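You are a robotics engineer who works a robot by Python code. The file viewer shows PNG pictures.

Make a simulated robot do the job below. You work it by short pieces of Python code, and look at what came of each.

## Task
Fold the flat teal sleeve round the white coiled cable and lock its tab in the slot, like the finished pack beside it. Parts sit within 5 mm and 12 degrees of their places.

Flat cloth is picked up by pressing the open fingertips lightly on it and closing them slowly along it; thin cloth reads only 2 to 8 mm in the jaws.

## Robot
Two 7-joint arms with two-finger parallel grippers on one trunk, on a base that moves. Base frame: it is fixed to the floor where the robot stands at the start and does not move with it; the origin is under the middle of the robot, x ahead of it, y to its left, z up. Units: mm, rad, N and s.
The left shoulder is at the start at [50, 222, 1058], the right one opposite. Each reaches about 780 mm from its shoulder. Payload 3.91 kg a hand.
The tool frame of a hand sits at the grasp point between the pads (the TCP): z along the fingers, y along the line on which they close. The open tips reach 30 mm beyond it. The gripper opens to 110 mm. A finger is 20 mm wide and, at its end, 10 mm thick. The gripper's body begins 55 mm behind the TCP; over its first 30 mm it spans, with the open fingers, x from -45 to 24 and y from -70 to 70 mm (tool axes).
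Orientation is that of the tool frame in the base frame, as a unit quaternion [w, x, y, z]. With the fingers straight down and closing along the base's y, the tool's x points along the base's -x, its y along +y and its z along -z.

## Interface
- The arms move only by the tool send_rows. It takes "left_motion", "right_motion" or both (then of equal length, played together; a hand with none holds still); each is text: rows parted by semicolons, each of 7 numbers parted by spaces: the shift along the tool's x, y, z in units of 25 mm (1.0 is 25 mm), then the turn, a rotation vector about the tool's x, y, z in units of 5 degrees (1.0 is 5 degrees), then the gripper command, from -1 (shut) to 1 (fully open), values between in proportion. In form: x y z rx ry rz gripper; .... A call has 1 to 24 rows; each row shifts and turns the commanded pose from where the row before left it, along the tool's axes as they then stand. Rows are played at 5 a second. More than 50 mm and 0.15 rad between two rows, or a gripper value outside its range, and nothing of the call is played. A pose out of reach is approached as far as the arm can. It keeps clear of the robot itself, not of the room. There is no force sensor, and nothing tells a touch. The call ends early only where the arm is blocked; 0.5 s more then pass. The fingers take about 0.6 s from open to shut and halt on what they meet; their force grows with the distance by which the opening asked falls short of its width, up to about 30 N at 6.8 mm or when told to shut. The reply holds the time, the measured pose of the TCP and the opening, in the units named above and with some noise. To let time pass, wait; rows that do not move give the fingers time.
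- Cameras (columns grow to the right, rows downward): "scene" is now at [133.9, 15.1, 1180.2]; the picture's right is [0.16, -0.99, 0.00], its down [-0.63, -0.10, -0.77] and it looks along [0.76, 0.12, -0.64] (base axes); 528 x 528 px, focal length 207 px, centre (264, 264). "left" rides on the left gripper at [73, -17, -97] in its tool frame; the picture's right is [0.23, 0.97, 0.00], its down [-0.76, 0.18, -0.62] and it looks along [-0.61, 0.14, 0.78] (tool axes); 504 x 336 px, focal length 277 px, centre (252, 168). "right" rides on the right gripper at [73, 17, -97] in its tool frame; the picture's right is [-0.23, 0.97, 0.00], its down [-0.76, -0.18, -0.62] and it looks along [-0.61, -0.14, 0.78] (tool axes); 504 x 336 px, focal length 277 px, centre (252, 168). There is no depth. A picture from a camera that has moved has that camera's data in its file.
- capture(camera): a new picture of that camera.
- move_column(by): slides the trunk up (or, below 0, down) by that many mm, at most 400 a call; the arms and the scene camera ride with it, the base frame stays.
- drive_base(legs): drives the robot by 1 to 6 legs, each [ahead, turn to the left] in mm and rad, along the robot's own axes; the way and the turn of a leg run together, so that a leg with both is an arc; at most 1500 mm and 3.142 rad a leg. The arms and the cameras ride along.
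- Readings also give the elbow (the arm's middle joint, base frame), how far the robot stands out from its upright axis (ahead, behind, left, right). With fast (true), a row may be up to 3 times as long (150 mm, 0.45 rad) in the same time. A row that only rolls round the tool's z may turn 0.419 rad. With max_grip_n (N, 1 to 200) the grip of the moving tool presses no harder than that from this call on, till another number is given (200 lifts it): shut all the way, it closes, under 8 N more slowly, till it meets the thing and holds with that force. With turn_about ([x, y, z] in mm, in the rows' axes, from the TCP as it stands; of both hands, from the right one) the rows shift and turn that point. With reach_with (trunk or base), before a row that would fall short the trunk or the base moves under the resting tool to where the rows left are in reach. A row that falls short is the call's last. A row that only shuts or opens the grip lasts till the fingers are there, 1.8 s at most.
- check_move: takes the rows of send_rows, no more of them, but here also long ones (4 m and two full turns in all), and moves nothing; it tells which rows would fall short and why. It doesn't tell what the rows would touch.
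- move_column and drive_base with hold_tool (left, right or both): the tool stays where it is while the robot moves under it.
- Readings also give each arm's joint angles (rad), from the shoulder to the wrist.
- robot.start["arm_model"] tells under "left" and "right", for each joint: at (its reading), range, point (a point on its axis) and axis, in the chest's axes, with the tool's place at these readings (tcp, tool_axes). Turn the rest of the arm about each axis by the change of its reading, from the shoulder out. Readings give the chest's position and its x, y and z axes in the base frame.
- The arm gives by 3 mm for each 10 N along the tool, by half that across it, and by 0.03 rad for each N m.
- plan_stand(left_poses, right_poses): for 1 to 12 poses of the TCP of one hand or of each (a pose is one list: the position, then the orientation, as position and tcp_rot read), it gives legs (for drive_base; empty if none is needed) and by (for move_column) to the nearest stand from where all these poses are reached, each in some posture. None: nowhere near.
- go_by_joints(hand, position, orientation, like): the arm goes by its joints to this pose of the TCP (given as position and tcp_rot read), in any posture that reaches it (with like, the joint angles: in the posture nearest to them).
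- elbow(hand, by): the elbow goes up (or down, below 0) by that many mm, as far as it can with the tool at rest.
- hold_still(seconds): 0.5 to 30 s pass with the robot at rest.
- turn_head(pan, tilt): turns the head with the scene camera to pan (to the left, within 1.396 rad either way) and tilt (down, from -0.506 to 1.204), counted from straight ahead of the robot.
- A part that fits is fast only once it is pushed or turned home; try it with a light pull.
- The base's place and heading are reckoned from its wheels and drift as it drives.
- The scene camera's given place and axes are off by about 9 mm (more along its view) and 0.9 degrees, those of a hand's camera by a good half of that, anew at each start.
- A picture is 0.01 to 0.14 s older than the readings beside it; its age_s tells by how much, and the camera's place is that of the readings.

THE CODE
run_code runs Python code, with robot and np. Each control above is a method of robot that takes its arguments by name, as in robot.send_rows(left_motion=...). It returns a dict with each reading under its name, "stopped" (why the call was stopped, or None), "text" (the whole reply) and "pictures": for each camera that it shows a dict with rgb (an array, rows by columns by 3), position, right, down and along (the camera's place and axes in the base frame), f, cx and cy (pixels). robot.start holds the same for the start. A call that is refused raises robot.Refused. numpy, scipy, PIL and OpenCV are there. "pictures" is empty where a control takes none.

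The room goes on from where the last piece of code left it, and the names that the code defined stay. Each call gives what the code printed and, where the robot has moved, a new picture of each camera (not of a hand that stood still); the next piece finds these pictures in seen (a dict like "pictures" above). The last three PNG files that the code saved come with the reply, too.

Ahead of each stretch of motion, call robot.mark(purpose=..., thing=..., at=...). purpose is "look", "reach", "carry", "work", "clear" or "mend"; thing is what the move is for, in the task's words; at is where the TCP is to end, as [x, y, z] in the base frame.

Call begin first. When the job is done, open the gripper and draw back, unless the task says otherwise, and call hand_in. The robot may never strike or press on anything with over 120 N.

Request:
begin()

```text
The code runs in /workdir/runs/start0.
clock: 0.0
left_position: [349.3, 201.6, 1112.0]
left_tcp_rot: [0.001, -0.002, 1.0, 0.0]
left_gripper_width: 110.1
left_joint angles: [-0.372, 2.426, 0.894, 1.838, 2.41, -1.625, 0.836]
left_elbow: [147.3, 407.0, 1271.6]
right_position: [325.8, -103.9, 1076.9]
right_tcp_rot: [0.001, 0.0, 1.0, 0.001]
right_gripper_width: 109.9
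right_joint angles: [1.84, 0.541, -1.121, 1.934, -1.107, 2.011, -1.588]
right_elbow: [300.9, -359.0, 1136.1]
trunk travel left (down, up): [-300.0, 182.0]
robot x, y, heading: [3.7, 0.5, 0.0]
stands out: [397.0, 293.0, 479.0, 428.0]
chest position: [-0.7, 0.9, 1058.2]
chest axes: [[1.0, 0.0, 0.0], [0.0, 1.0, 0.0], [0.0, 0.0, 1.0]]
head pan, tilt: [0.159, 0.691]
at 0 s; pictures: scene, right, left
```

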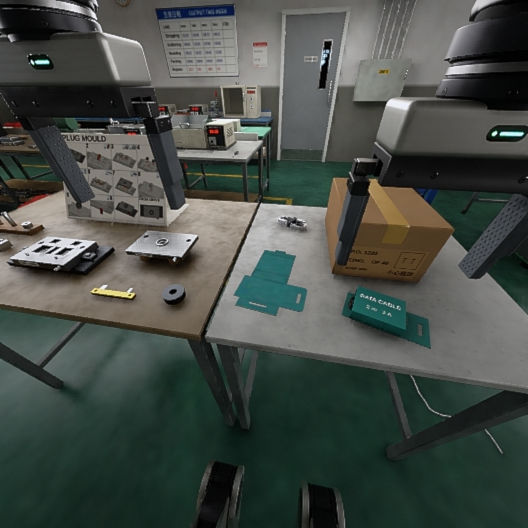

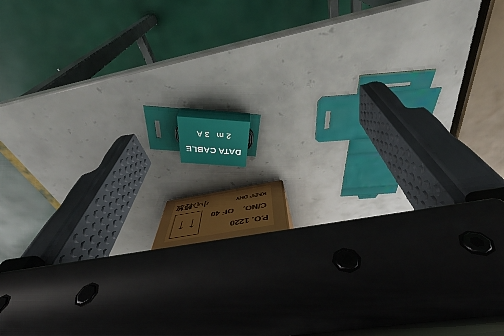

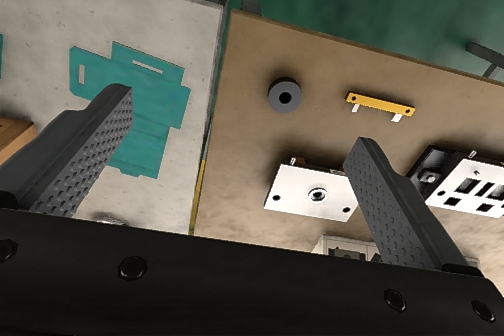

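```python
from PIL import Image
import cv2, json
S=robot.start
print(S.keys())
for k,p in S['pictures'].items():
    print(k,{a:(np.round(b,4).tolist() if a!='rgb' else b.shape) for a,b in p.items()})
print(S['arm_model'])
def crop(p,box,s,name):
    im=Image.fromarray(p['rgb']).crop(box)
    im=im.resize((int(im.width*s),int(im.height*s)),Image.BICUBIC); im.save(name)
P=S['pictures']
crop(P['scene'],(210,190,450,370),5,'a.png')
crop(P['right'],(120,50,460,220),4,'b.png')
crop(P['left'],(30,20,240,240),5,'c.png')
```

```text
dict_keys(['stopped', 'text', 'clock', 'left_position', 'left_tcp_rot', 'left_gripper_width', 'left_joint angles', 'left_elbow', 'right_position', 'right_tcp_rot', 'right_gripper_width', 'right_joint angles', 'right_elbow', 'trunk travel left (down, up)', 'robot x, y, heading', 'stands out', 'chest position', 'chest axes', 'head pan, tilt', 'pictures', 'arm_model'])
scene {'position': [133.9, 15.1, 1180.2], 'right': [0.1586, -0.9873, 0.0], 'down': [-0.6295, -0.1011, -0.7704], 'along': [0.7607, 0.1222, -0.6375], 'f': 207.3, 'cx': 264.0, 'cy': 264.0, 'age_s': 0.128, 'rgb': (528, 528, 3)}
right {'position': [253.0, -88.3, 1174.3], 'right': [0.2289, 0.9734, 0.0013], 'down': [0.762, -0.18, 0.6221], 'along': [0.6058, -0.1413, -0.7829], 'f': 277.3, 'cx': 252.0, 'cy': 168.0, 'age_s': 0.106, 'rgb': (336, 504, 3)}
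left {'position': [275.7, 185.0, 1209.0], 'right': [-0.2285, 0.9736, -0.0015], 'down': [0.7604, 0.1794, 0.6242], 'along': [0.608, 0.1415, -0.7812], 'f': 277.3, 'cx': 252.0, 'cy': 168.0, 'age_s': 0.117, 'rgb': (336, 504, 3)}
{'left': {'at': [-0.37193, 2.42583, 0.89361, 1.83783, 2.41013, -1.62473, 0.83636], 'range': [[-1.15192, 2.96706], [-0.40143, 2.56563], [-2.56563, 2.56563], [0.03491, 2.51327], [-2.86234, 2.86234], [-2.00713, 2.00713], [-3.00197, 3.00197]], 'point': [[50.0, 157.8, 0.0], [50.0, 222.2, 0.0], [74.5, 280.8, 62.8], [147.0, 405.7, 214.2], [218.1, 347.1, 234.1], [349.3, 202.1, 244.7], [349.4, 202.1, 189.7]], 'axis': [[0.0, -1.0, 0.0], [0.9316, 0.0, -0.3634], [-0.2743, -0.6561, -0.703], [0.5766, 0.4729, -0.6663], [-0.67, 0.7404, -0.0543], [-0.7415, -0.671, -0.0009], [-0.001, -0.0003, 1.0]], 'slides': [False, False, False, False, False, False, False], 'tcp': [349.5, 202.1, 54.7], 'tool_axes': [[-1.0, -0.0011, -0.001], [-0.0011, 1.0, 0.0003], [0.001, 0.0003, -1.0]]}, 'right': {'at': [1.83905, 0.54192, -1.12015, 1.934, -1.10619, 2.00992, -1.58912], 'range': [[-1.15192, 2.96706], [-0.40143, 2.56563], [-2.56563, 2.56563], [0.03491, 2.51327], [-2.86234, 2.86234], [-2.00713, 2.00713], [-3.00197, 3.00197]], 'point': [[50.0, -157.8, 0.0], [50.0, -222.2, 0.0], [123.8, -268.3, 20.3], [302.5, -360.3, 78.4], [321.9, -281.1, 125.9], [325.2, -104.1, 209.5], [325.2, -104.0, 154.5]], 'axis': [[0.0, -1.0, 0.0], [0.2651, 0.0, -0.9642], [0.8261, -0.5158, 0.2271], [-0.4552, -0.3732, 0.8084], [0.017, 0.9041, 0.4269], [-0.9998, 0.0188, -0.0001], [0.0002, 0.002, -1.0]], 'slides': [False, False, False, False, False, False, False], 'tcp': [325.2, -103.7, 19.5], 'tool_axes': [[-1.0, 0.0005, -0.0002], [0.0005, 1.0, 0.002], [0.0002, 0.002, -1.0]]}}
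at 0 s; pictures: a.png, b.png, c.png
```

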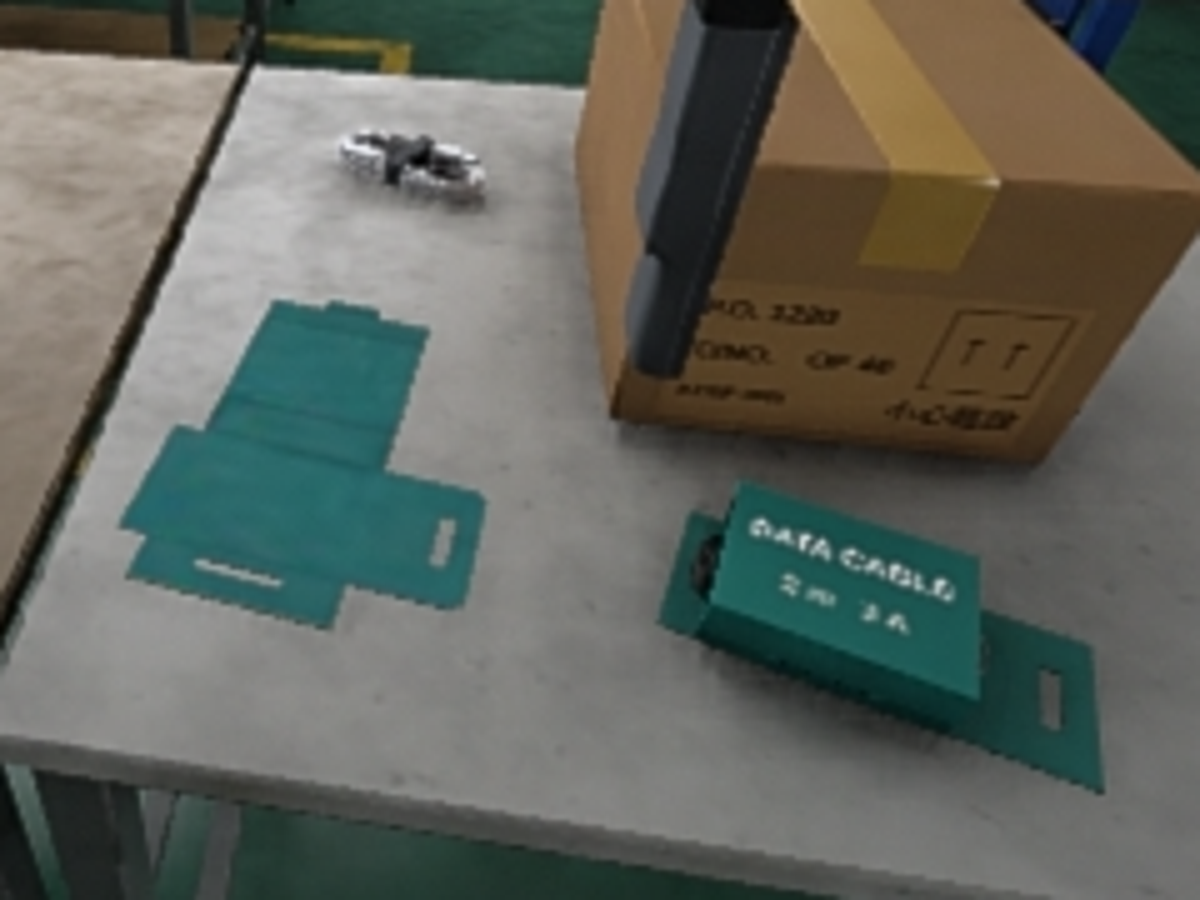

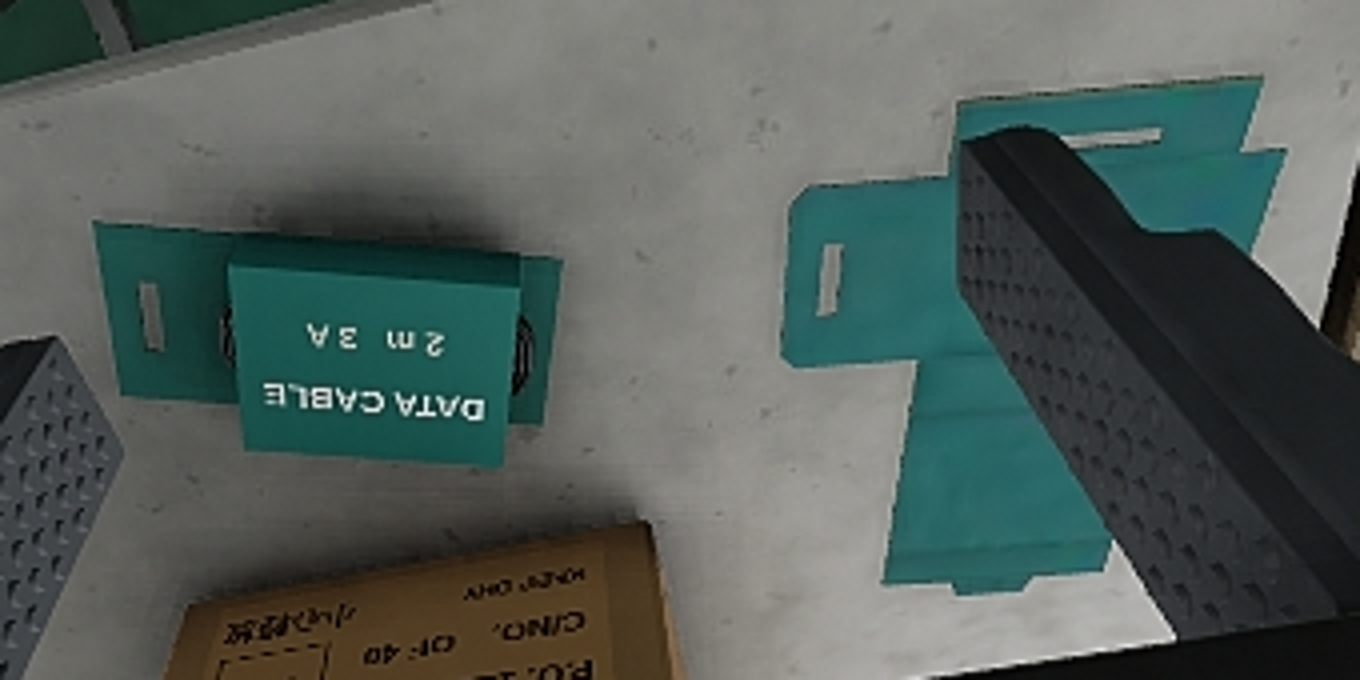

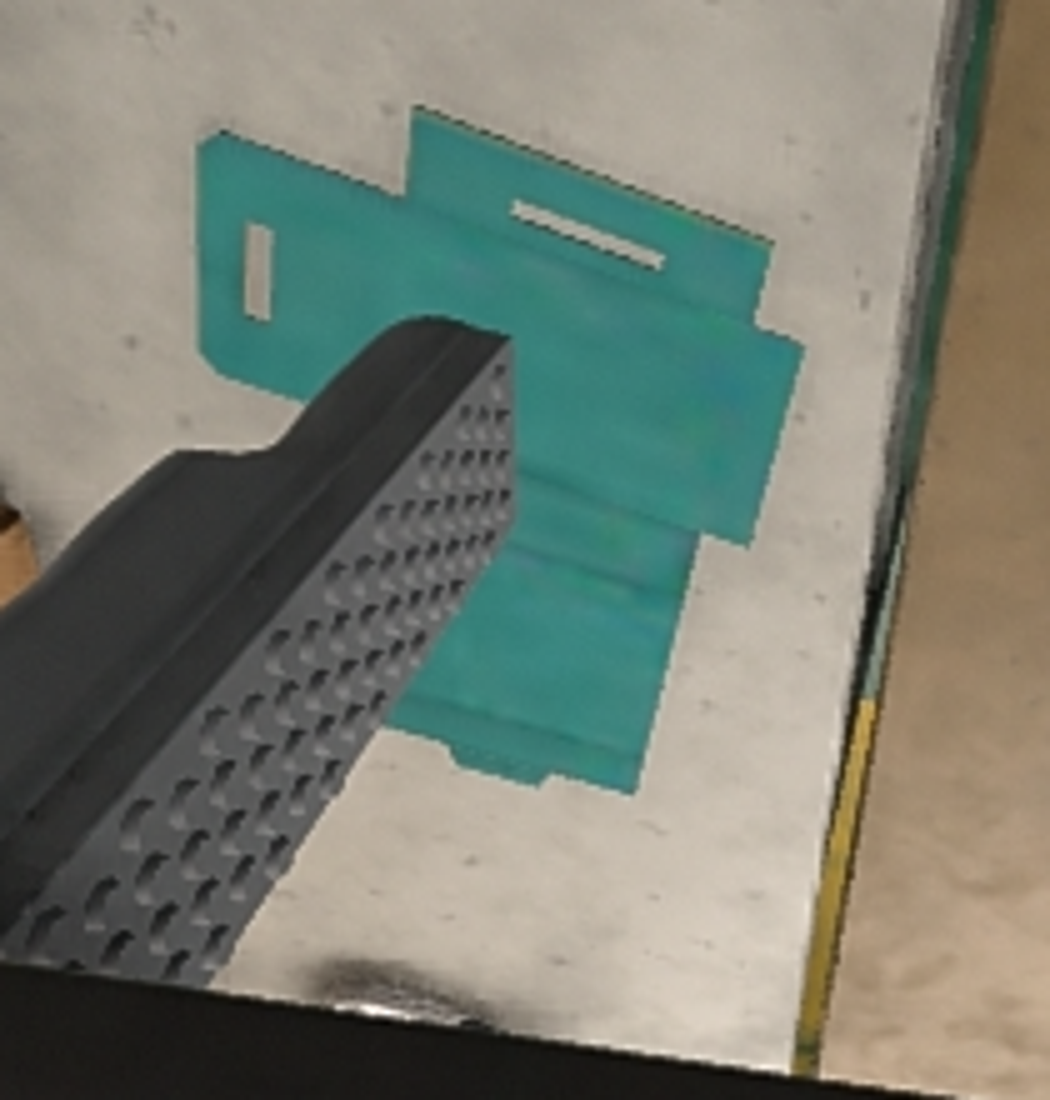

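```python
def ray(p,u,v):
    d=np.array(p['along'])+np.array(p['right'])*(u-p['cx'])/p['f']+np.array(p['down'])*(v-p['cy'])/p['f']
    return np.array(p['position'],float),d/np.linalg.norm(d)
def tri(obs):
    A=np.zeros((3,3));b=np.zeros(3);R=[]
    for p,u,v in obs:
        o,d=ray(p,u,v);M=np.eye(3)-np.outer(d,d);A+=M;b+=M@o;R.append((o,M))
    x=np.linalg.solve(A,b)
    return x,[float(np.linalg.norm(M@(x-o))) for o,M in R]
def onz(p,u,v,z):
    o,d=ray(p,u,v);return o+d*(z-o[2])/d[2]
def proj(p,X):
    d=np.array(X,float)-np.array(p['position']);z=d@np.array(p['along'])
    return np.stack([p['cx']+p['f']*(d@np.array(p['right']))/z,p['cy']+p['f']*(d@np.array(p['down']))/z],-1)
r=lambda u,v:(P['right'],120+u/4,50+v/4)
l=lambda u,v:(P['left'],30+u/5,20+v/5)
s=lambda u,v:(P['scene'],210+u/5,190+v/5)
pts={'nfL':[r(1263,77),l(773,243),s(126,577)],'nfR':[r(958,101),l(414,105),s(331,629)],'bL':[r(1286,151),l(805,346),s(119,526)],
'farR':[r(882,584),s(431,326)],'farL':[r(1105,570),l(635,795),s(272,301)],'hole':[r(831,280),l(259,272),s(442,542)]}
for k,o in pts.items():
    print(k,np.round(tri(o)[0],1),np.round(tri(o)[1],1), np.round(tri(o[:2])[0],1))
```

```text
nfL [431.7 124.3 801.7] [2.5 4.4 6.8] [432.6 120.9 804.6]
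nfR [416.5  26.  802.8] [3.5 4.4 7.6] [417.4  22.3 804.7]
bL [461.  136.2 802.1] [2.3 4.2 6.3] [461.6 132.9 804.9]
farR [671.2  -3.8 778.1] [1.8 1.8] [671.2  -3.8 778.1]
farL [653.1  90.8 806. ] [2.5 5.  7.2] [653.2  87.5 808.7]
hole [473.8 -20.6 804.9] [3.5 4.6 7.9] [474.4 -24.1 807.5]
at 0 s; pictures: none, as the robot has not moved
```

```python
from PIL import ImageDraw
def rect(p,z,xr,yr,s=4,name=None,grid=20):
    xs=np.arange(xr[1],xr[0],-1/s);ys=np.arange(yr[1],yr[0],-1/s)
    X,Y=np.meshgrid(xs,ys,indexing='ij')
    uv=proj(p,np.stack([X,Y,np.full_like(X,z)],-1)).astype(np.float32)
    im=cv2.remap(p['rgb'],uv[...,0]-0.5,uv[...,1]-0.5,cv2.INTER_CUBIC)
    im=Image.fromarray(im);d=ImageDraw.Draw(im)
    if grid:
        for x in range(int(np.ceil(xr[0]/grid))*grid,xr[1],grid):
            v=(xr[1]-x)*s;d.line([(0,v),(12,v)],fill='red');d.text((14,v-5),str(x),fill='red')
            for y in range(int(np.ceil(yr[0]/grid))*grid,yr[1],grid):
                u=(yr[1]-y)*s;d.ellipse([u-1,v-1,u+1,v+1],fill='red')
        for y in range(int(np.ceil(yr[0]/grid))*grid,yr[1],grid):
            u=(yr[1]-y)*s;d.line([(u,0),(u,12)],fill='red');d.text((u-8,14),str(y),fill='red')
    if name: im.save(name)
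    return im
rect(P['scene'],803,(340,900),(-280,200),2.2,'a.png')
rect(P['right'],805,(380,700),(-280,160),3,'b.png')
rect(P['left'],805,(380,700),(-80,180),4,'c.png')
```

```text
at 0 s; pictures: a.png, b.png, c.png
```

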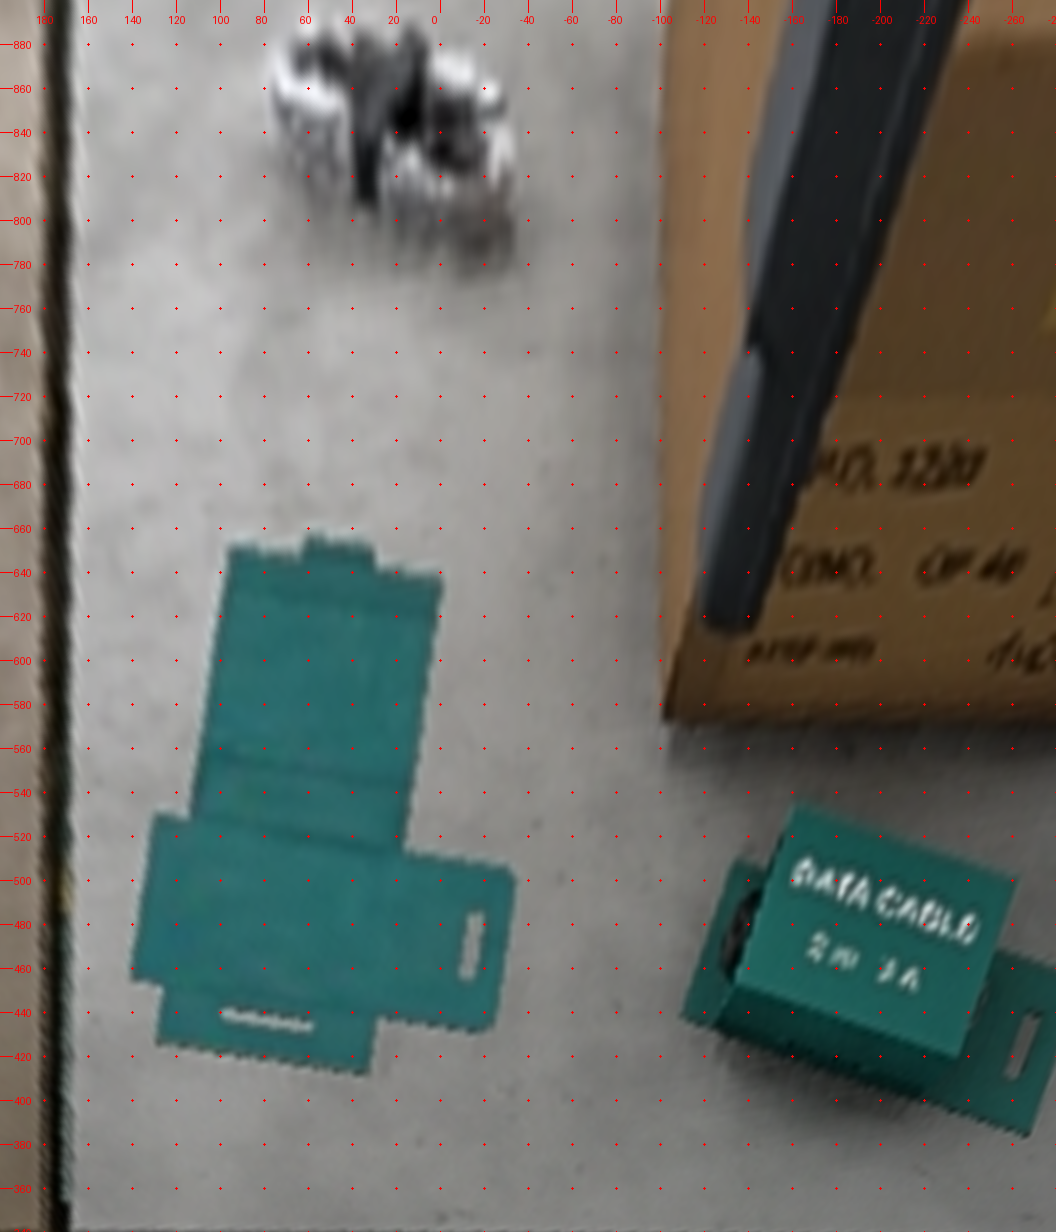

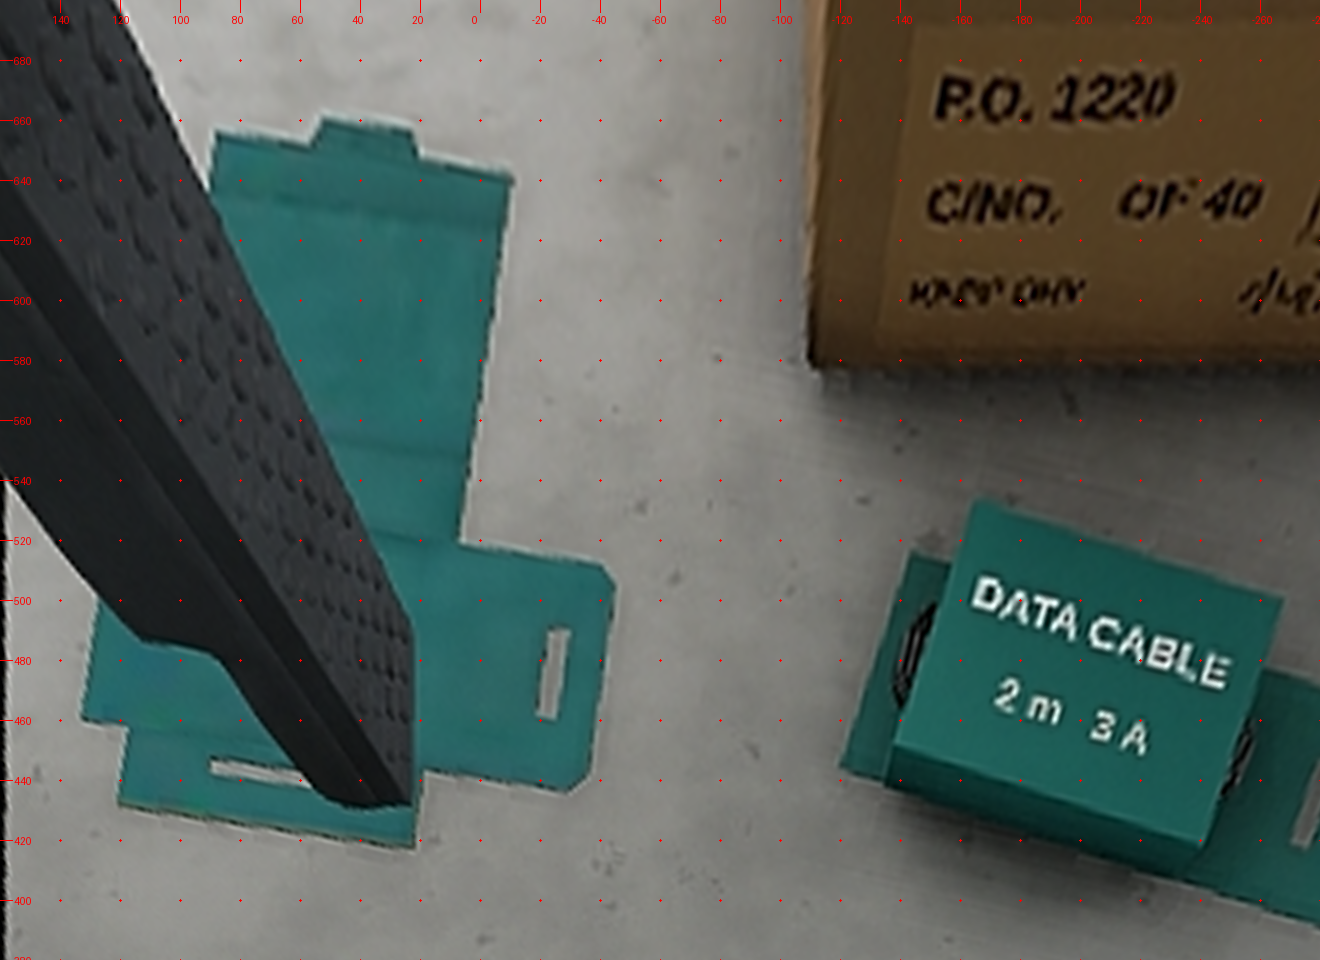

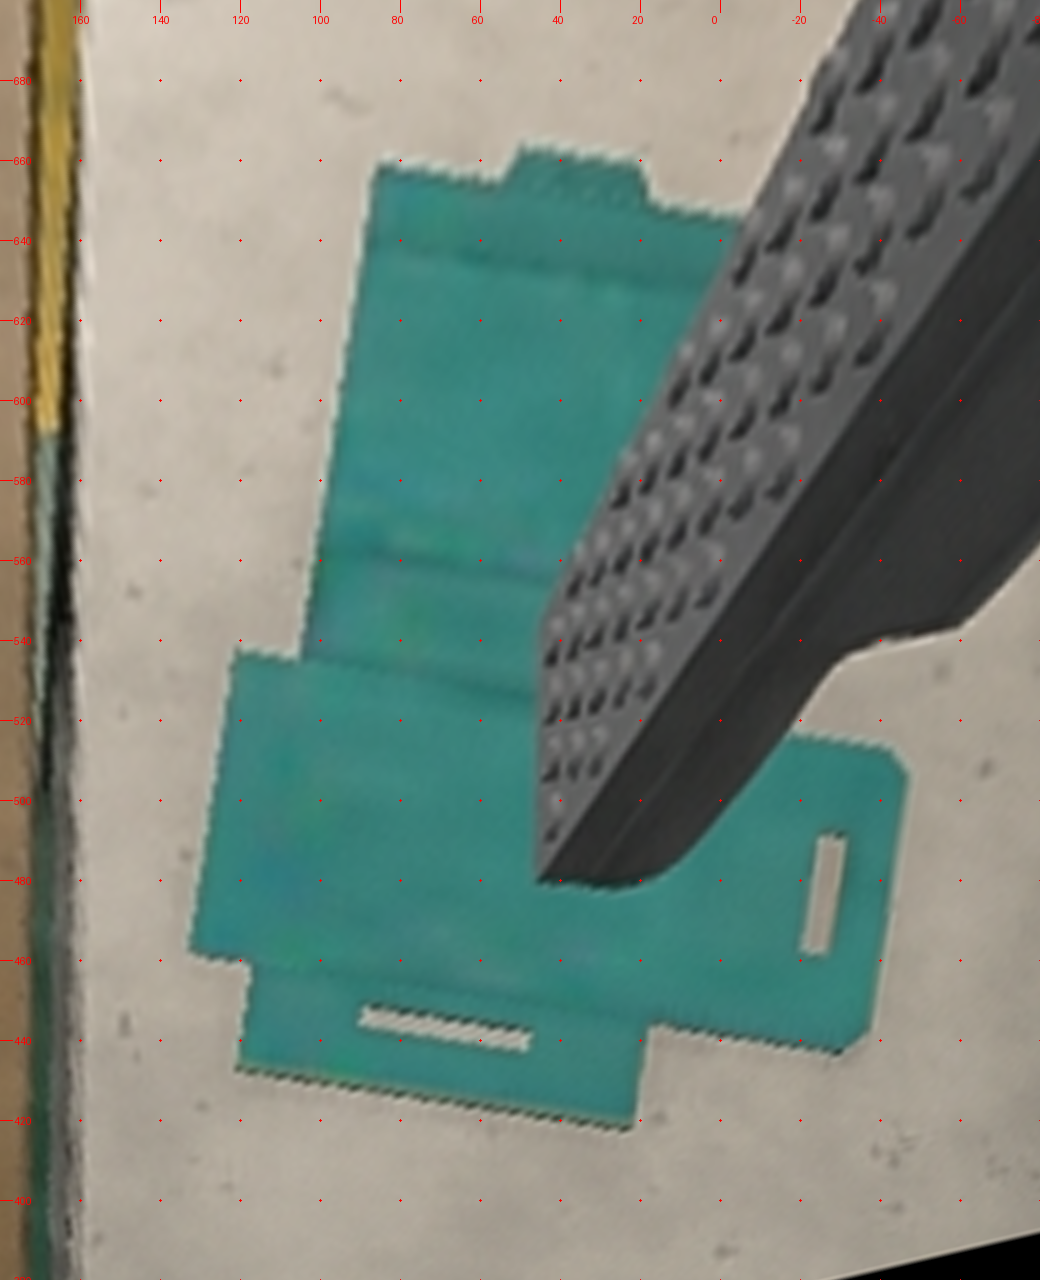

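```python
def cap(cam,n=4):
    ps=[robot.capture(camera=cam)['pictures'][cam] for _ in range(n)]
    p=dict(ps[-1]);p['rgb']=np.mean([q['rgb'].astype(float) for q in ps],0).round().astype(np.uint8)
    for k in ('position','right','down','along'): p[k]=np.mean([q[k] for q in ps],0)
    return p
def cropg(p,box,s,name,g=1.0):
    a=(255*(p['rgb']/255.)**g).astype(np.uint8)
    im=Image.fromarray(a).crop(box); im=im.resize((int(im.width*s),int(im.height*s)),Image.LANCZOS); im.save(name)
A0={c:cap(c,6) for c in ('scene','left','right')}
cropg(A0['scene'],(335,280,440,355),11,'a.png',0.55)
cropg(A0['right'],(135,95,275,175),9,'b.png',0.55)
cropg(A0['scene'],(180,300,480,528),4,'c.png',0.7)
p=A0['scene']
print('table edge',onz(p,206,337,803),onz(p,527,385,803))
print('wheels',onz(p,220,462,100),onz(p,320,485,100),'legs',onz(p,243,428,0),onz(p,228,422,0),onz(p,392,458,0))
print('box',onz(p,333,273,803),onz(p,418,282,803))
print(robot.plan_stand(left_poses=[[825,22,835,0,0,1,0],[480,60,835,0,0,1,0]]))
```

```text
table edge [339.20701139 165.69564783 803.        ] [ 340.15617075 -397.56317319  803.        ]
wheels [232.83051985 200.09105051 100.        ] [ 231.96853938 -171.71222685  100.        ] legs [367.31314669 149.716005     0.        ] [378.06185204 223.8319507    0.        ] [ 368.0484034  -490.55399565    0.        ]
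box [ 575.87164567 -103.41703903  803.        ] [ 575.07417105 -316.92254723  803.        ]
{'stopped': None, 'text': 'legs: [[0.0, -0.785], [212.1, 0.0], [0.0, -0.262]]\nby: -200.0', 'legs': [[0.0, -0.785], [212.1, 0.0], [0.0, -0.262]], 'by': -200.0, 'pictures': {}}
at 0 s; pictures: scene, a.png, b.png, c.png
```

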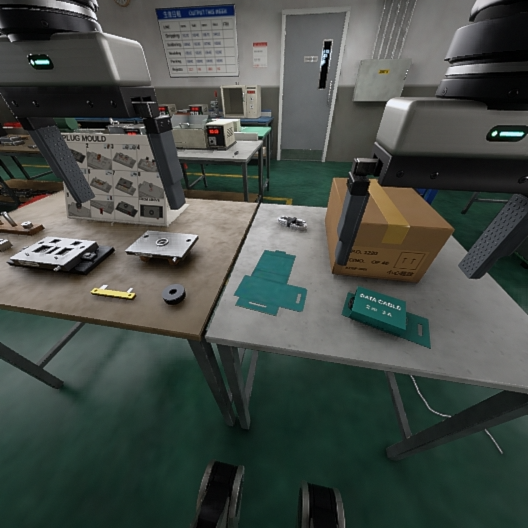

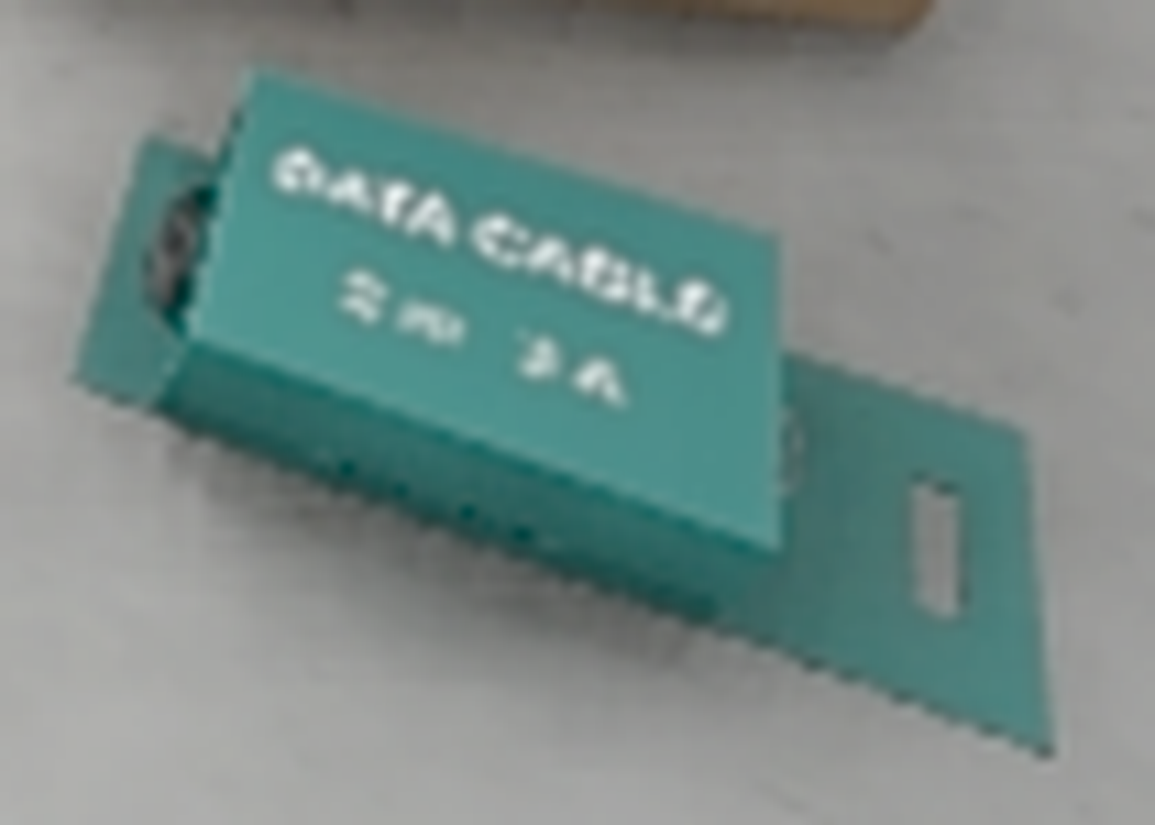

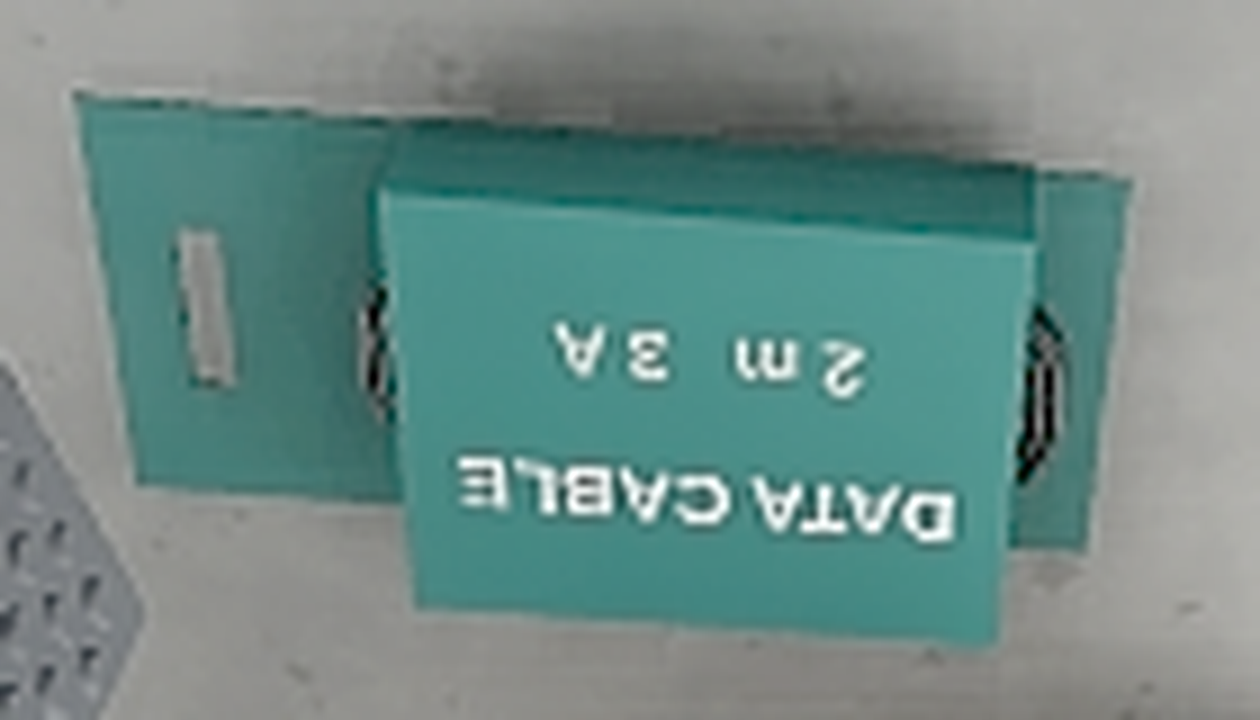

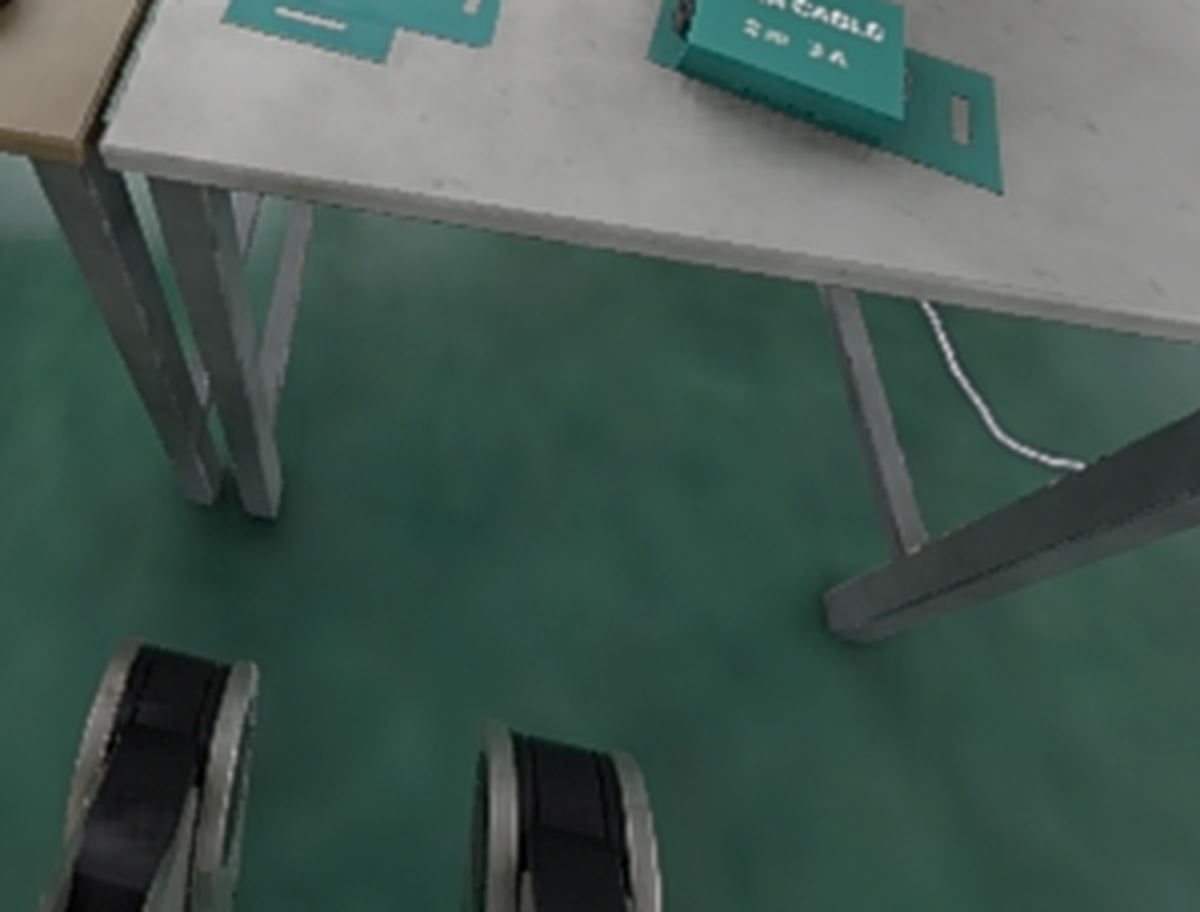

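```python
from scipy.spatial.transform import Rotation as Rot, Slerp
from scipy.optimize import least_squares
AM=S['arm_model']
def fk(h,q,full=False):
    m=AM[h];R=np.eye(3);t=np.zeros(3);pts=[]
    for i in range(7):
        a=np.array(m['axis'][i]);a=a/np.linalg.norm(a);c=np.array(m['point'][i])
        pts.append(R@c+t)
        Ri=Rot.from_rotvec(a*(q[i]-m['at'][i])).as_matrix()
        t=R@(c-Ri@c)+t;R=R@Ri
    T=np.array(m['tool_axes']).T
    out=(R@np.array(m['tcp'])+t,R@T)
    return out+(pts,) if full else out
def Rz(a): return Rot.from_euler('z',a,degrees=True).as_matrix()
def Ry(a): return Rot.from_euler('y',a,degrees=True).as_matrix()
def Rx(a): return Rot.from_euler('x',a,degrees=True).as_matrix()
DOWN=np.diag([-1.,1,-1])
def ik(h,p,R,base=(0,0,0,1058),q0=None):
    B=Rz(base[2]);pc=B.T@(np.array(p,float)-np.array([base[0],base[1],base[3]]));Rc=B.T@R
    m=AM[h];q0=np.array(m['at'] if q0 is None else q0);lo,hi=np.array(m['range']).T
    def f(q):
        a,b=fk(h,q);return np.r_[a-pc,200*Rot.from_matrix(Rc.T@b).as_rotvec(),0.5*(q-q0)]
    s_=least_squares(f,np.clip(q0,lo+.03,hi-.03),bounds=(lo+.02,hi-.02))
    return s_.x,np.linalg.norm(s_.fun[:6])
for base in [(90,0,-40,1058),(110,-30,-35,1058),(120,-40,-40,1058),(130,-35,-30,1058),(150,-40,-30,1058),(190,-60,-9,1058)]:
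    for z in (840,900):
        q,e=ik('left',[825,22,z],Rz(-110)@DOWN,base)
        print(base,z,np.round(q,2),round(e,1))
r_=robot.capture(camera='scene');print(r_['text'])
```

```text
(90, 0, -40, 1058) 840 [-1.13  2.55  0.1   0.87  2.76 -1.06 -1.56] 14.3
(90, 0, -40, 1058) 900 [-1.13  2.55  0.22  0.68  2.68 -1.31 -1.56] 1.3
(110, -30, -35, 1058) 840 [-1.13  2.55  0.24  0.93  2.62 -1.07 -1.51] 11.3
(110, -30, -35, 1058) 900 [-1.13  2.51  0.47  0.78  2.43 -1.32 -1.48] 0.0
(120, -40, -40, 1058) 840 [-1.13  2.24  0.56  1.02  2.18 -1.19 -1.36] 0.0
(120, -40, -40, 1058) 900 [-1.07  2.19  0.73  1.02  2.04 -1.39 -1.31] 0.0
(130, -35, -30, 1058) 840 [-1.13  2.55  0.42  1.03  2.42 -1.06 -1.39] 17.7
(130, -35, -30, 1058) 900 [-1.13  2.55  0.59  0.88  2.33 -1.3  -1.4 ] 4.3
(150, -40, -30, 1058) 840 [-1.13  2.55  0.43  1.05  2.42 -1.09 -1.38] 3.8
(150, -40, -30, 1058) 900 [-1.13  2.44  0.75  1.01  2.15 -1.34 -1.29] 0.0
(190, -60, -9, 1058) 840 [-1.13  2.55  0.82  1.44  2.01 -0.9  -1.14] 86.9
(190, -60, -9, 1058) 900 [-1.13  2.55  0.97  1.36  1.99 -1.09 -1.16] 73.5
taken
at 0 s; pictures: none, as the robot has not moved
```

```python
rng=np.random.default_rng(0)
def ikall(h,p,R,base,n=25):
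    lo,hi=np.array(AM[h]['range']).T;out=[]
    for i in range(n):
        q,e=ik(h,p,R,base,q0=rng.uniform(lo,hi))
        if e<1.5: out.append((np.min(np.minimum(q-lo,hi-q)),q))
    out.sort(key=lambda t:-t[0]);return out
for base in [(90,0,-40,1058),(110,-20,-30,1058)]:
    print(base)
    for m,q in ikall('left',[825,22,840],Rz(-110)@DOWN,base)[:5]:
        print(round(m,2),np.round(q,2),np.round(fk('left',q,True)[2][3]))
base=(0,0,0,1058)
print('sleeve')
for m,q in ikall('left',[480,60,900],Rz(-9)@DOWN,base)[:10]:
    print(round(m,2),np.round(q,2),np.round(fk('left',q,True)[2][3]))
print(robot.check_move(left_motion='-5.2 -5.6 8.5 0 0 1.8 1')['text'])
```

```text
(90, 0, -40, 1058)
0.54 [ 1.58  0.17  1.74  0.66 -1.71 -1.47 -2.05] [340. 292.  -2.]
0.33 [1.37 0.2  1.16 0.66 2.05 1.68 1.13] [334. 298. -50.]
0.27 [1.76 0.25 2.29 0.66 0.83 1.29 1.18] [332. 312.  40.]
0.27 [ 1.23  0.72 -0.68  0.66  0.89 -1.74 -1.45] [274. 409. -63.]
0.26 [ 1.22  0.71 -0.64  0.66  0.85 -1.75 -1.46] [275. 407. -65.]
(110, -20, -30, 1058)
0.5 [ 1.6   0.56 -1.87  0.54  1.83 -1.45 -1.43] [313. 363.   2.]
0.5 [ 1.57  0.56 -1.75  0.54 -1.42  1.48  1.71] [312. 364.  -4.]
0.48 [ 1.51  0.57 -1.54  0.54 -1.6   1.53  1.71] [311. 365. -15.]
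0.47 [1.64 0.07 2.03 0.54 1.13 1.4  1.19] [346. 260.  12.]
0.44 [1.53 0.04 1.62 0.54 1.55 1.51 1.17] [346. 254. -12.]
sleeve
0.63 [ 1.88  0.33 -1.9   1.47  1.89 -1.38  0.91] [327. 300.  81.]
0.54 [ 1.78  0.35 -1.77  1.47 -1.36  1.47 -2.21] [331. 306.  57.]
0.45 [ 2.02  0.26 -2.12  1.47 -1.07  1.24 -2.29] [317. 283. 117.]
0.41 [ 2.05  0.24 -2.16  1.47 -1.03  1.21 -2.31] [315. 278. 125.]
0.09 [ 2.23  0.07 -2.48  1.47 -0.66  1.01 -2.5 ] [294. 232. 171.]
0.02 [ 1.27  0.26 -1.02  1.47  1.2  -1.99  0.89] [332. 282. -78.]
0.02 [ 1.27  0.26 -1.02  1.47  1.2  -1.99  0.89] [332. 282. -78.]
0.02 [ 1.27  0.26 -1.02  1.47  1.2  -1.99  0.89] [332. 282. -78.]
left hand would fall short: row 1 (row 1: joint 1, 2 at its end (1 is at the shoulder); short by 109.0 mm and 0.052 rad; another posture of the arm reaches the last pose; with reach_with the robot looks for a place from which the rows are in reach)
at 0 s; pictures: scene
```

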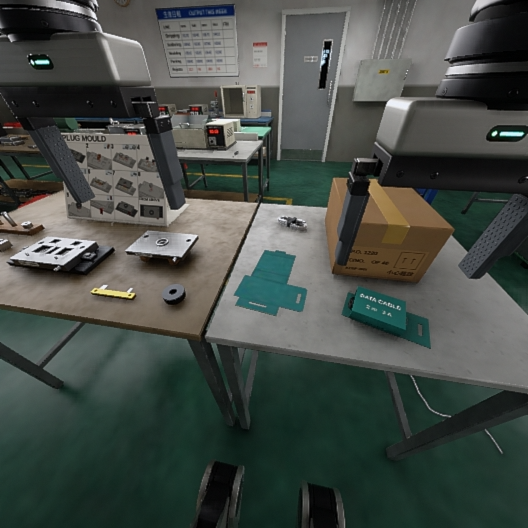

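```python
def quat(R):
    x,y,z,w=Rot.from_matrix(R).as_quat();return [float(w),float(x),float(y),float(z)]
def mat(q): return Rot.from_quat([q[1],q[2],q[3],q[0]]).as_matrix()
q0=np.array(AM['left']['at'])
qt,e=ik('left',[450,70,930],Rz(-9)@DOWN,q0=[1.88,0.33,-1.9,1.47,1.89,-1.38,0.91]);print(np.round(qt,2),e)
for t in np.linspace(0,1,11):
    a,b,pts=fk('left',q0+(qt-q0)*t,True);print(round(t,1),np.round(a+[0,0,1058]),np.round(b[:,2],2),np.round(pts[3]+[0,0,1058]))
```

```text
[ 1.96  0.4  -1.88  1.62  1.92 -1.41  0.98] 0.00037479552776790374
0.0 [ 350.  202. 1113.] [ 0.  0. -1.] [ 147.  406. 1272.]
0.1 [ 356.  289. 1123.] [ 0.1  -0.12 -0.99] [  92.  452. 1244.]
0.2 [ 352.  356. 1106.] [ 0.18 -0.26 -0.95] [  56.  487. 1195.]
0.3 [ 355.  390. 1067.] [ 0.22 -0.42 -0.88] [  45.  510. 1135.]
0.4 [ 372.  384. 1020.] [ 0.21 -0.56 -0.8 ] [  62.  520. 1076.]
0.5 [399. 342. 981.] [ 0.14 -0.66 -0.73] [ 102.  515. 1031.]
0.6 [425. 273. 958.] [ 0.03 -0.71 -0.71] [ 158.  496. 1009.]
0.7 [439. 195. 947.] [-0.09 -0.66 -0.75] [ 218.  465. 1014.]
0.8 [441. 126. 941.] [-0.16 -0.52 -0.84] [ 270.  424. 1045.]
0.9 [440.  82. 933.] [-0.14 -0.29 -0.95] [ 303.  375. 1097.]
1.0 [450.  70. 930.] [-0. -0. -1.] [ 313.  321. 1158.]
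at 0 s; pictures: none, as the robot has not moved
```

```python
robot.mark(purpose='reach',thing='flat teal sleeve',at=[450,70,930])
r_=robot.go_by_joints(hand='left',position=[450,70,930],orientation=quat(Rz(-9)@DOWN),like=[float(x) for x in qt])
print(r_['text'])
L1=cap('left',5)
print({k:np.round(v,3) for k,v in L1.items() if k!='rgb'})
cropg(L1,(100,0,400,250),4,'a.png')
rect(L1,805,(400,690),(-70,160),4.5,'b.png')
```

```text
Traceback (most recent call last):
  File "code8", line 3, in <module>
    r_=robot.go_by_joints(hand='left',position=[450,70,930],orientation=quat(Rz(-9)@DOWN),like=[float(x) for x in qt])
Refused: it found no way there; nothing moved
at 0 s; pictures: scene
```

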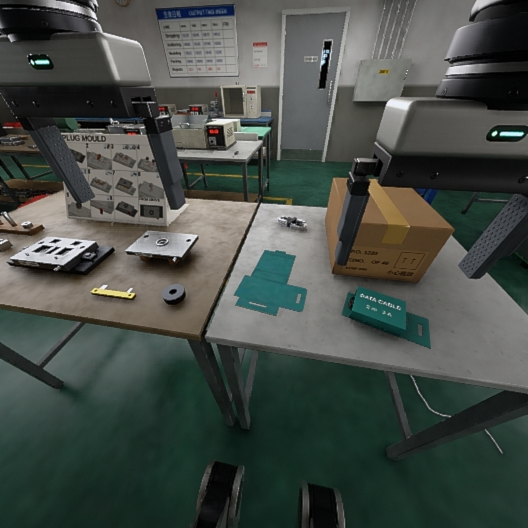

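```python
def dev(h,qa,qb):
    A=fk(h,qa)[0];B=fk(h,qb)[0];m=0;zs=[]
    for t in np.linspace(0,1,21):
        x=fk(h,qa+(qb-qa)*t)[0];s_=np.clip((x-A)@(B-A)/((B-A)@(B-A)),0,1);m=max(m,np.linalg.norm(x-A-s_*(B-A)));zs.append(x[2])
    return m,min(zs)-min(A[2],B[2])
print(dev('left',q0,qt))
for p in ([450,70,930],[450,120,950],[450,170,960],[430,220,1000]):
    for seed in ([1.5,0.3,-1.4,1.6,1.6,-1.8,0.9],[1.96,0.4,-1.88,1.62,1.92,-1.41,0.98],[2.3,0.2,-2.4,1.6,2.3,-1.1,0.9],[1.2,0.5,-0.9,1.6,1.2,-2,0.9]):
        q,e=ik('left',p,Rz(-9)@DOWN,q0=seed);print(p,np.round(q,2),round(e,1),np.round(dev('left',q0,q)))
```

```text
(np.float64(205.54803022301726), np.float64(0.0))
[450, 70, 930] [ 1.56  0.42 -1.35  1.62  1.57 -1.79  1.04] 0.0 [234. -13.]
[450, 70, 930] [ 1.96  0.4  -1.88  1.62  1.92 -1.41  0.98] 0.0 [205.   0.]
[450, 70, 930] [ 2.27  0.22 -2.33  1.62  2.32 -1.1   0.78] 0.0 [178.  -5.]
[450, 70, 930] [ 1.36  0.35 -1.08  1.62  1.38 -1.99  1.02] 0.0 [251. -29.]
[450, 120, 950] [ 1.58  0.56 -1.31  1.68  1.61 -1.83  0.97] 0.0 [229. -15.]
[450, 120, 950] [ 2.01  0.55 -1.88  1.68  1.93 -1.46  0.9 ] 0.0 [205.  -2.]
[450, 120, 950] [ 2.34  0.36 -2.37  1.68  2.31 -1.15  0.7 ] 0.0 [179.  -8.]
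[450, 120, 950] [ 1.42  0.5  -1.09  1.68  1.47 -1.99  0.97] 0.0 [239. -24.]
[450, 170, 960] [ 1.59  0.69 -1.29  1.71  1.63 -1.86  0.88] 0.0 [226. -14.]
[450, 170, 960] [ 2.04  0.68 -1.89  1.71  1.92 -1.51  0.8 ] 0.0 [207.  -6.]
[450, 170, 960] [ 2.39  0.48 -2.42  1.71  2.28 -1.19  0.61] 0.0 [182. -13.]
[450, 170, 960] [ 1.44  0.64 -1.08  1.71  1.52 -1.99  0.88] 0.0 [233. -20.]
[430, 220, 1000] [ 1.65  0.83 -1.23  1.77  1.71 -1.95  0.82] 0.0 [211. -19.]
[430, 220, 1000] [ 2.13  0.84 -1.87  1.77  1.95 -1.63  0.73] 0.0 [199. -14.]
[430, 220, 1000] [ 2.54  0.63 -2.46  1.77  2.28 -1.3   0.53] 0.0 [176. -20.]
[430, 220, 1000] [ 1.6   0.82 -1.16  1.77  1.68 -1.99  0.82] 0.0 [212. -20.]
at 0 s; pictures: none, as the robot has not moved
```

```python
qt,e=ik('left',[450,70,930],Rz(-9)@DOWN,q0=[2.22,0.25,-2.27,1.62,2.27,-1.13,0.8]);print(np.round(qt,2),dev('left',q0,qt))
robot.mark(purpose='reach',thing='flat teal sleeve',at=[450,70,930])
r_=robot.go_by_joints(hand='left',position=[450,70,930],orientation=quat(Rz(-9)@DOWN),like=[float(x) for x in qt])
print(r_['text'])
L1=cap('left',5)
print({k:np.round(v,3) for k,v in L1.items() if k!='rgb'})
cropg(L1,(100,0,400,250),4,'a.png')
rect(L1,805,(400,690),(-70,160),4.5,'b.png')
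```

```text
[ 2.24  0.25 -2.28  1.62  2.27 -1.14  0.81] (np.float64(181.39010889157004), np.float64(-3.867323642052071))
Traceback (most recent call last):
  File "code10", line 4, in <module>
    r_=robot.go_by_joints(hand='left',position=[450,70,930],orientation=quat(Rz(-9)@DOWN),like=[float(x) for x in qt])
Refused: it found no way there; nothing moved
at 0 s; pictures: scene
```

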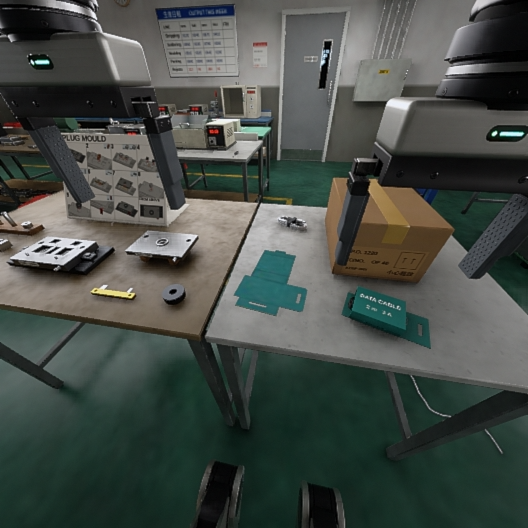

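```python
done=False
for p in ([450,90,940],[450,120,950],[450,150,970],[450,200,1000]):
    for seed in ([2.3,0.2,-2.4,1.6,2.3,-1.1,0.8],[2.1,0.3,-2.1,1.6,2.1,-1.3,0.9],[2.45,0.15,-2.53,1.6,2.5,-1.0,0.7]):
        qt,e=ik('left',p,Rz(-9)@DOWN,q0=seed)
        robot.mark(purpose='reach',thing='flat teal sleeve',at=p)
        try:
            r_=robot.go_by_joints(hand='left',position=p,orientation=quat(Rz(-9)@DOWN),like=[float(x) for x in qt])
            done=True;print(p,np.round(qt,2));print(r_['text']);break
        except robot.Refused as ex: print(p,np.round(qt,2),np.round(dev('left',q0,qt)),ex)
    if done: break
```

```text
[450, 90, 940] [ 2.32  0.27 -2.36  1.65  2.34 -1.11  0.74] [176.  -7.] it found no way there; nothing moved
[450, 90, 940] [ 2.14  0.4  -2.1   1.65  2.09 -1.29  0.88] [192.  -2.] it found no way there; nothing moved
[450, 90, 940] [ 2.4   0.17 -2.5   1.65  2.51 -1.03  0.62] [166. -12.] it found no way there; nothing moved
[450, 120, 950] [ 2.35  0.35 -2.38  1.68  2.32 -1.14  0.69] [177.  -9.] it found no way there; nothing moved
[450, 120, 950] [ 2.17  0.48 -2.11  1.68  2.09 -1.32  0.83] [193.  -4.] it found no way there; nothing moved
[450, 120, 950] [ 2.44  0.24 -2.53  1.68  2.5  -1.05  0.58] [167. -14.] it found no way there; nothing moved
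[450, 150, 970] [ 2.4   0.43 -2.4   1.69  2.32 -1.19  0.63]
clock: 7.8
left_position: [449.5, 149.3, 970.6]
left_tcp_rot: [-0.001, 0.077, 0.997, -0.001]
left_gripper_width: 110.1
left_joint angles: [2.356, 0.471, -2.327, 1.689, 2.255, -1.241, 0.672]
left_elbow: [252.5, 342.7, 1242.6]
right_position: [325.9, -103.9, 1076.8]
right_tcp_rot: [0.001, 0.0, 1.0, 0.001]
right_gripper_width: 109.9
right_joint angles: [1.84, 0.545, -1.124, 1.937, -1.107, 2.005, -1.59]
right_elbow: [301.9, -358.5, 1137.3]
trunk travel left (down, up): [-300.0, 182.0]
robot x, y, heading: [3.7, 0.5, 0.0]
stands out: [498.0, 293.0, 417.0, 428.0]
chest position: [0.5, 1.1, 1059.2]
chest axes: [[1.0, 0.0, -0.0001], [0.0, 1.0, 0.0], [0.0001, 0.0, 1.0]]
head pan, tilt: [0.159, 0.691]
at 8 s; pictures: scene, left
```

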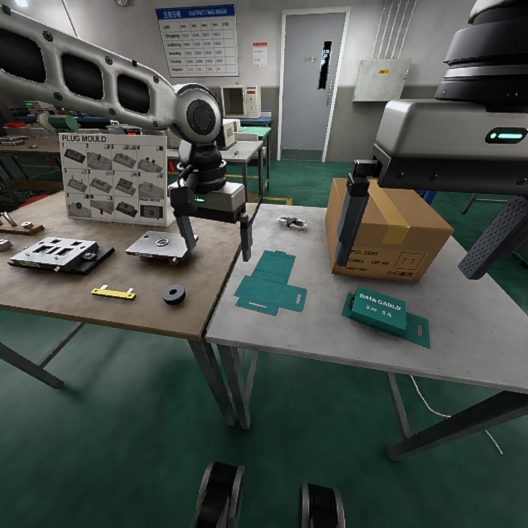

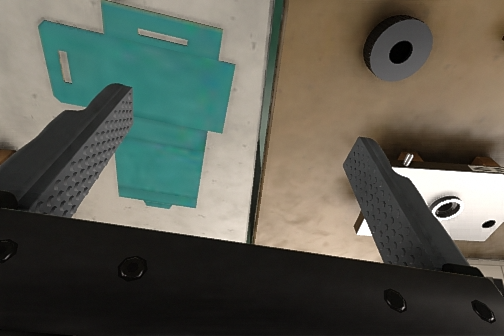

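```python
L1=cap('left',6)
print({k:np.round(v,3) for k,v in L1.items() if k!='rgb'})
cropg(L1,(20,0,260,220),5,'a.png')
rect(L1,805,(400,690),(-70,160),4.5,'b.png')
print(robot.hold_still.__doc__)
print(r_.keys())
```

```text
{'position': array([ 375.4,  145.3, 1066.2]), 'right': array([-0.072,  0.997,  0.   ]), 'down': array([0.78 , 0.056, 0.623]), 'along': array([ 0.621,  0.045, -0.782]), 'f': np.float64(277.3), 'cx': np.float64(252.0), 'cy': np.float64(168.0), 'age_s': np.float64(0.104)}
None
dict_keys(['stopped', 'text', 'clock', 'left_position', 'left_tcp_rot', 'left_gripper_width', 'left_joint angles', 'left_elbow', 'right_position', 'right_tcp_rot', 'right_gripper_width', 'right_joint angles', 'right_elbow', 'trunk travel left (down, up)', 'robot x, y, heading', 'stands out', 'chest position', 'chest axes', 'head pan, tilt', 'pictures'])
at 8 s; pictures: a.png, b.png
```

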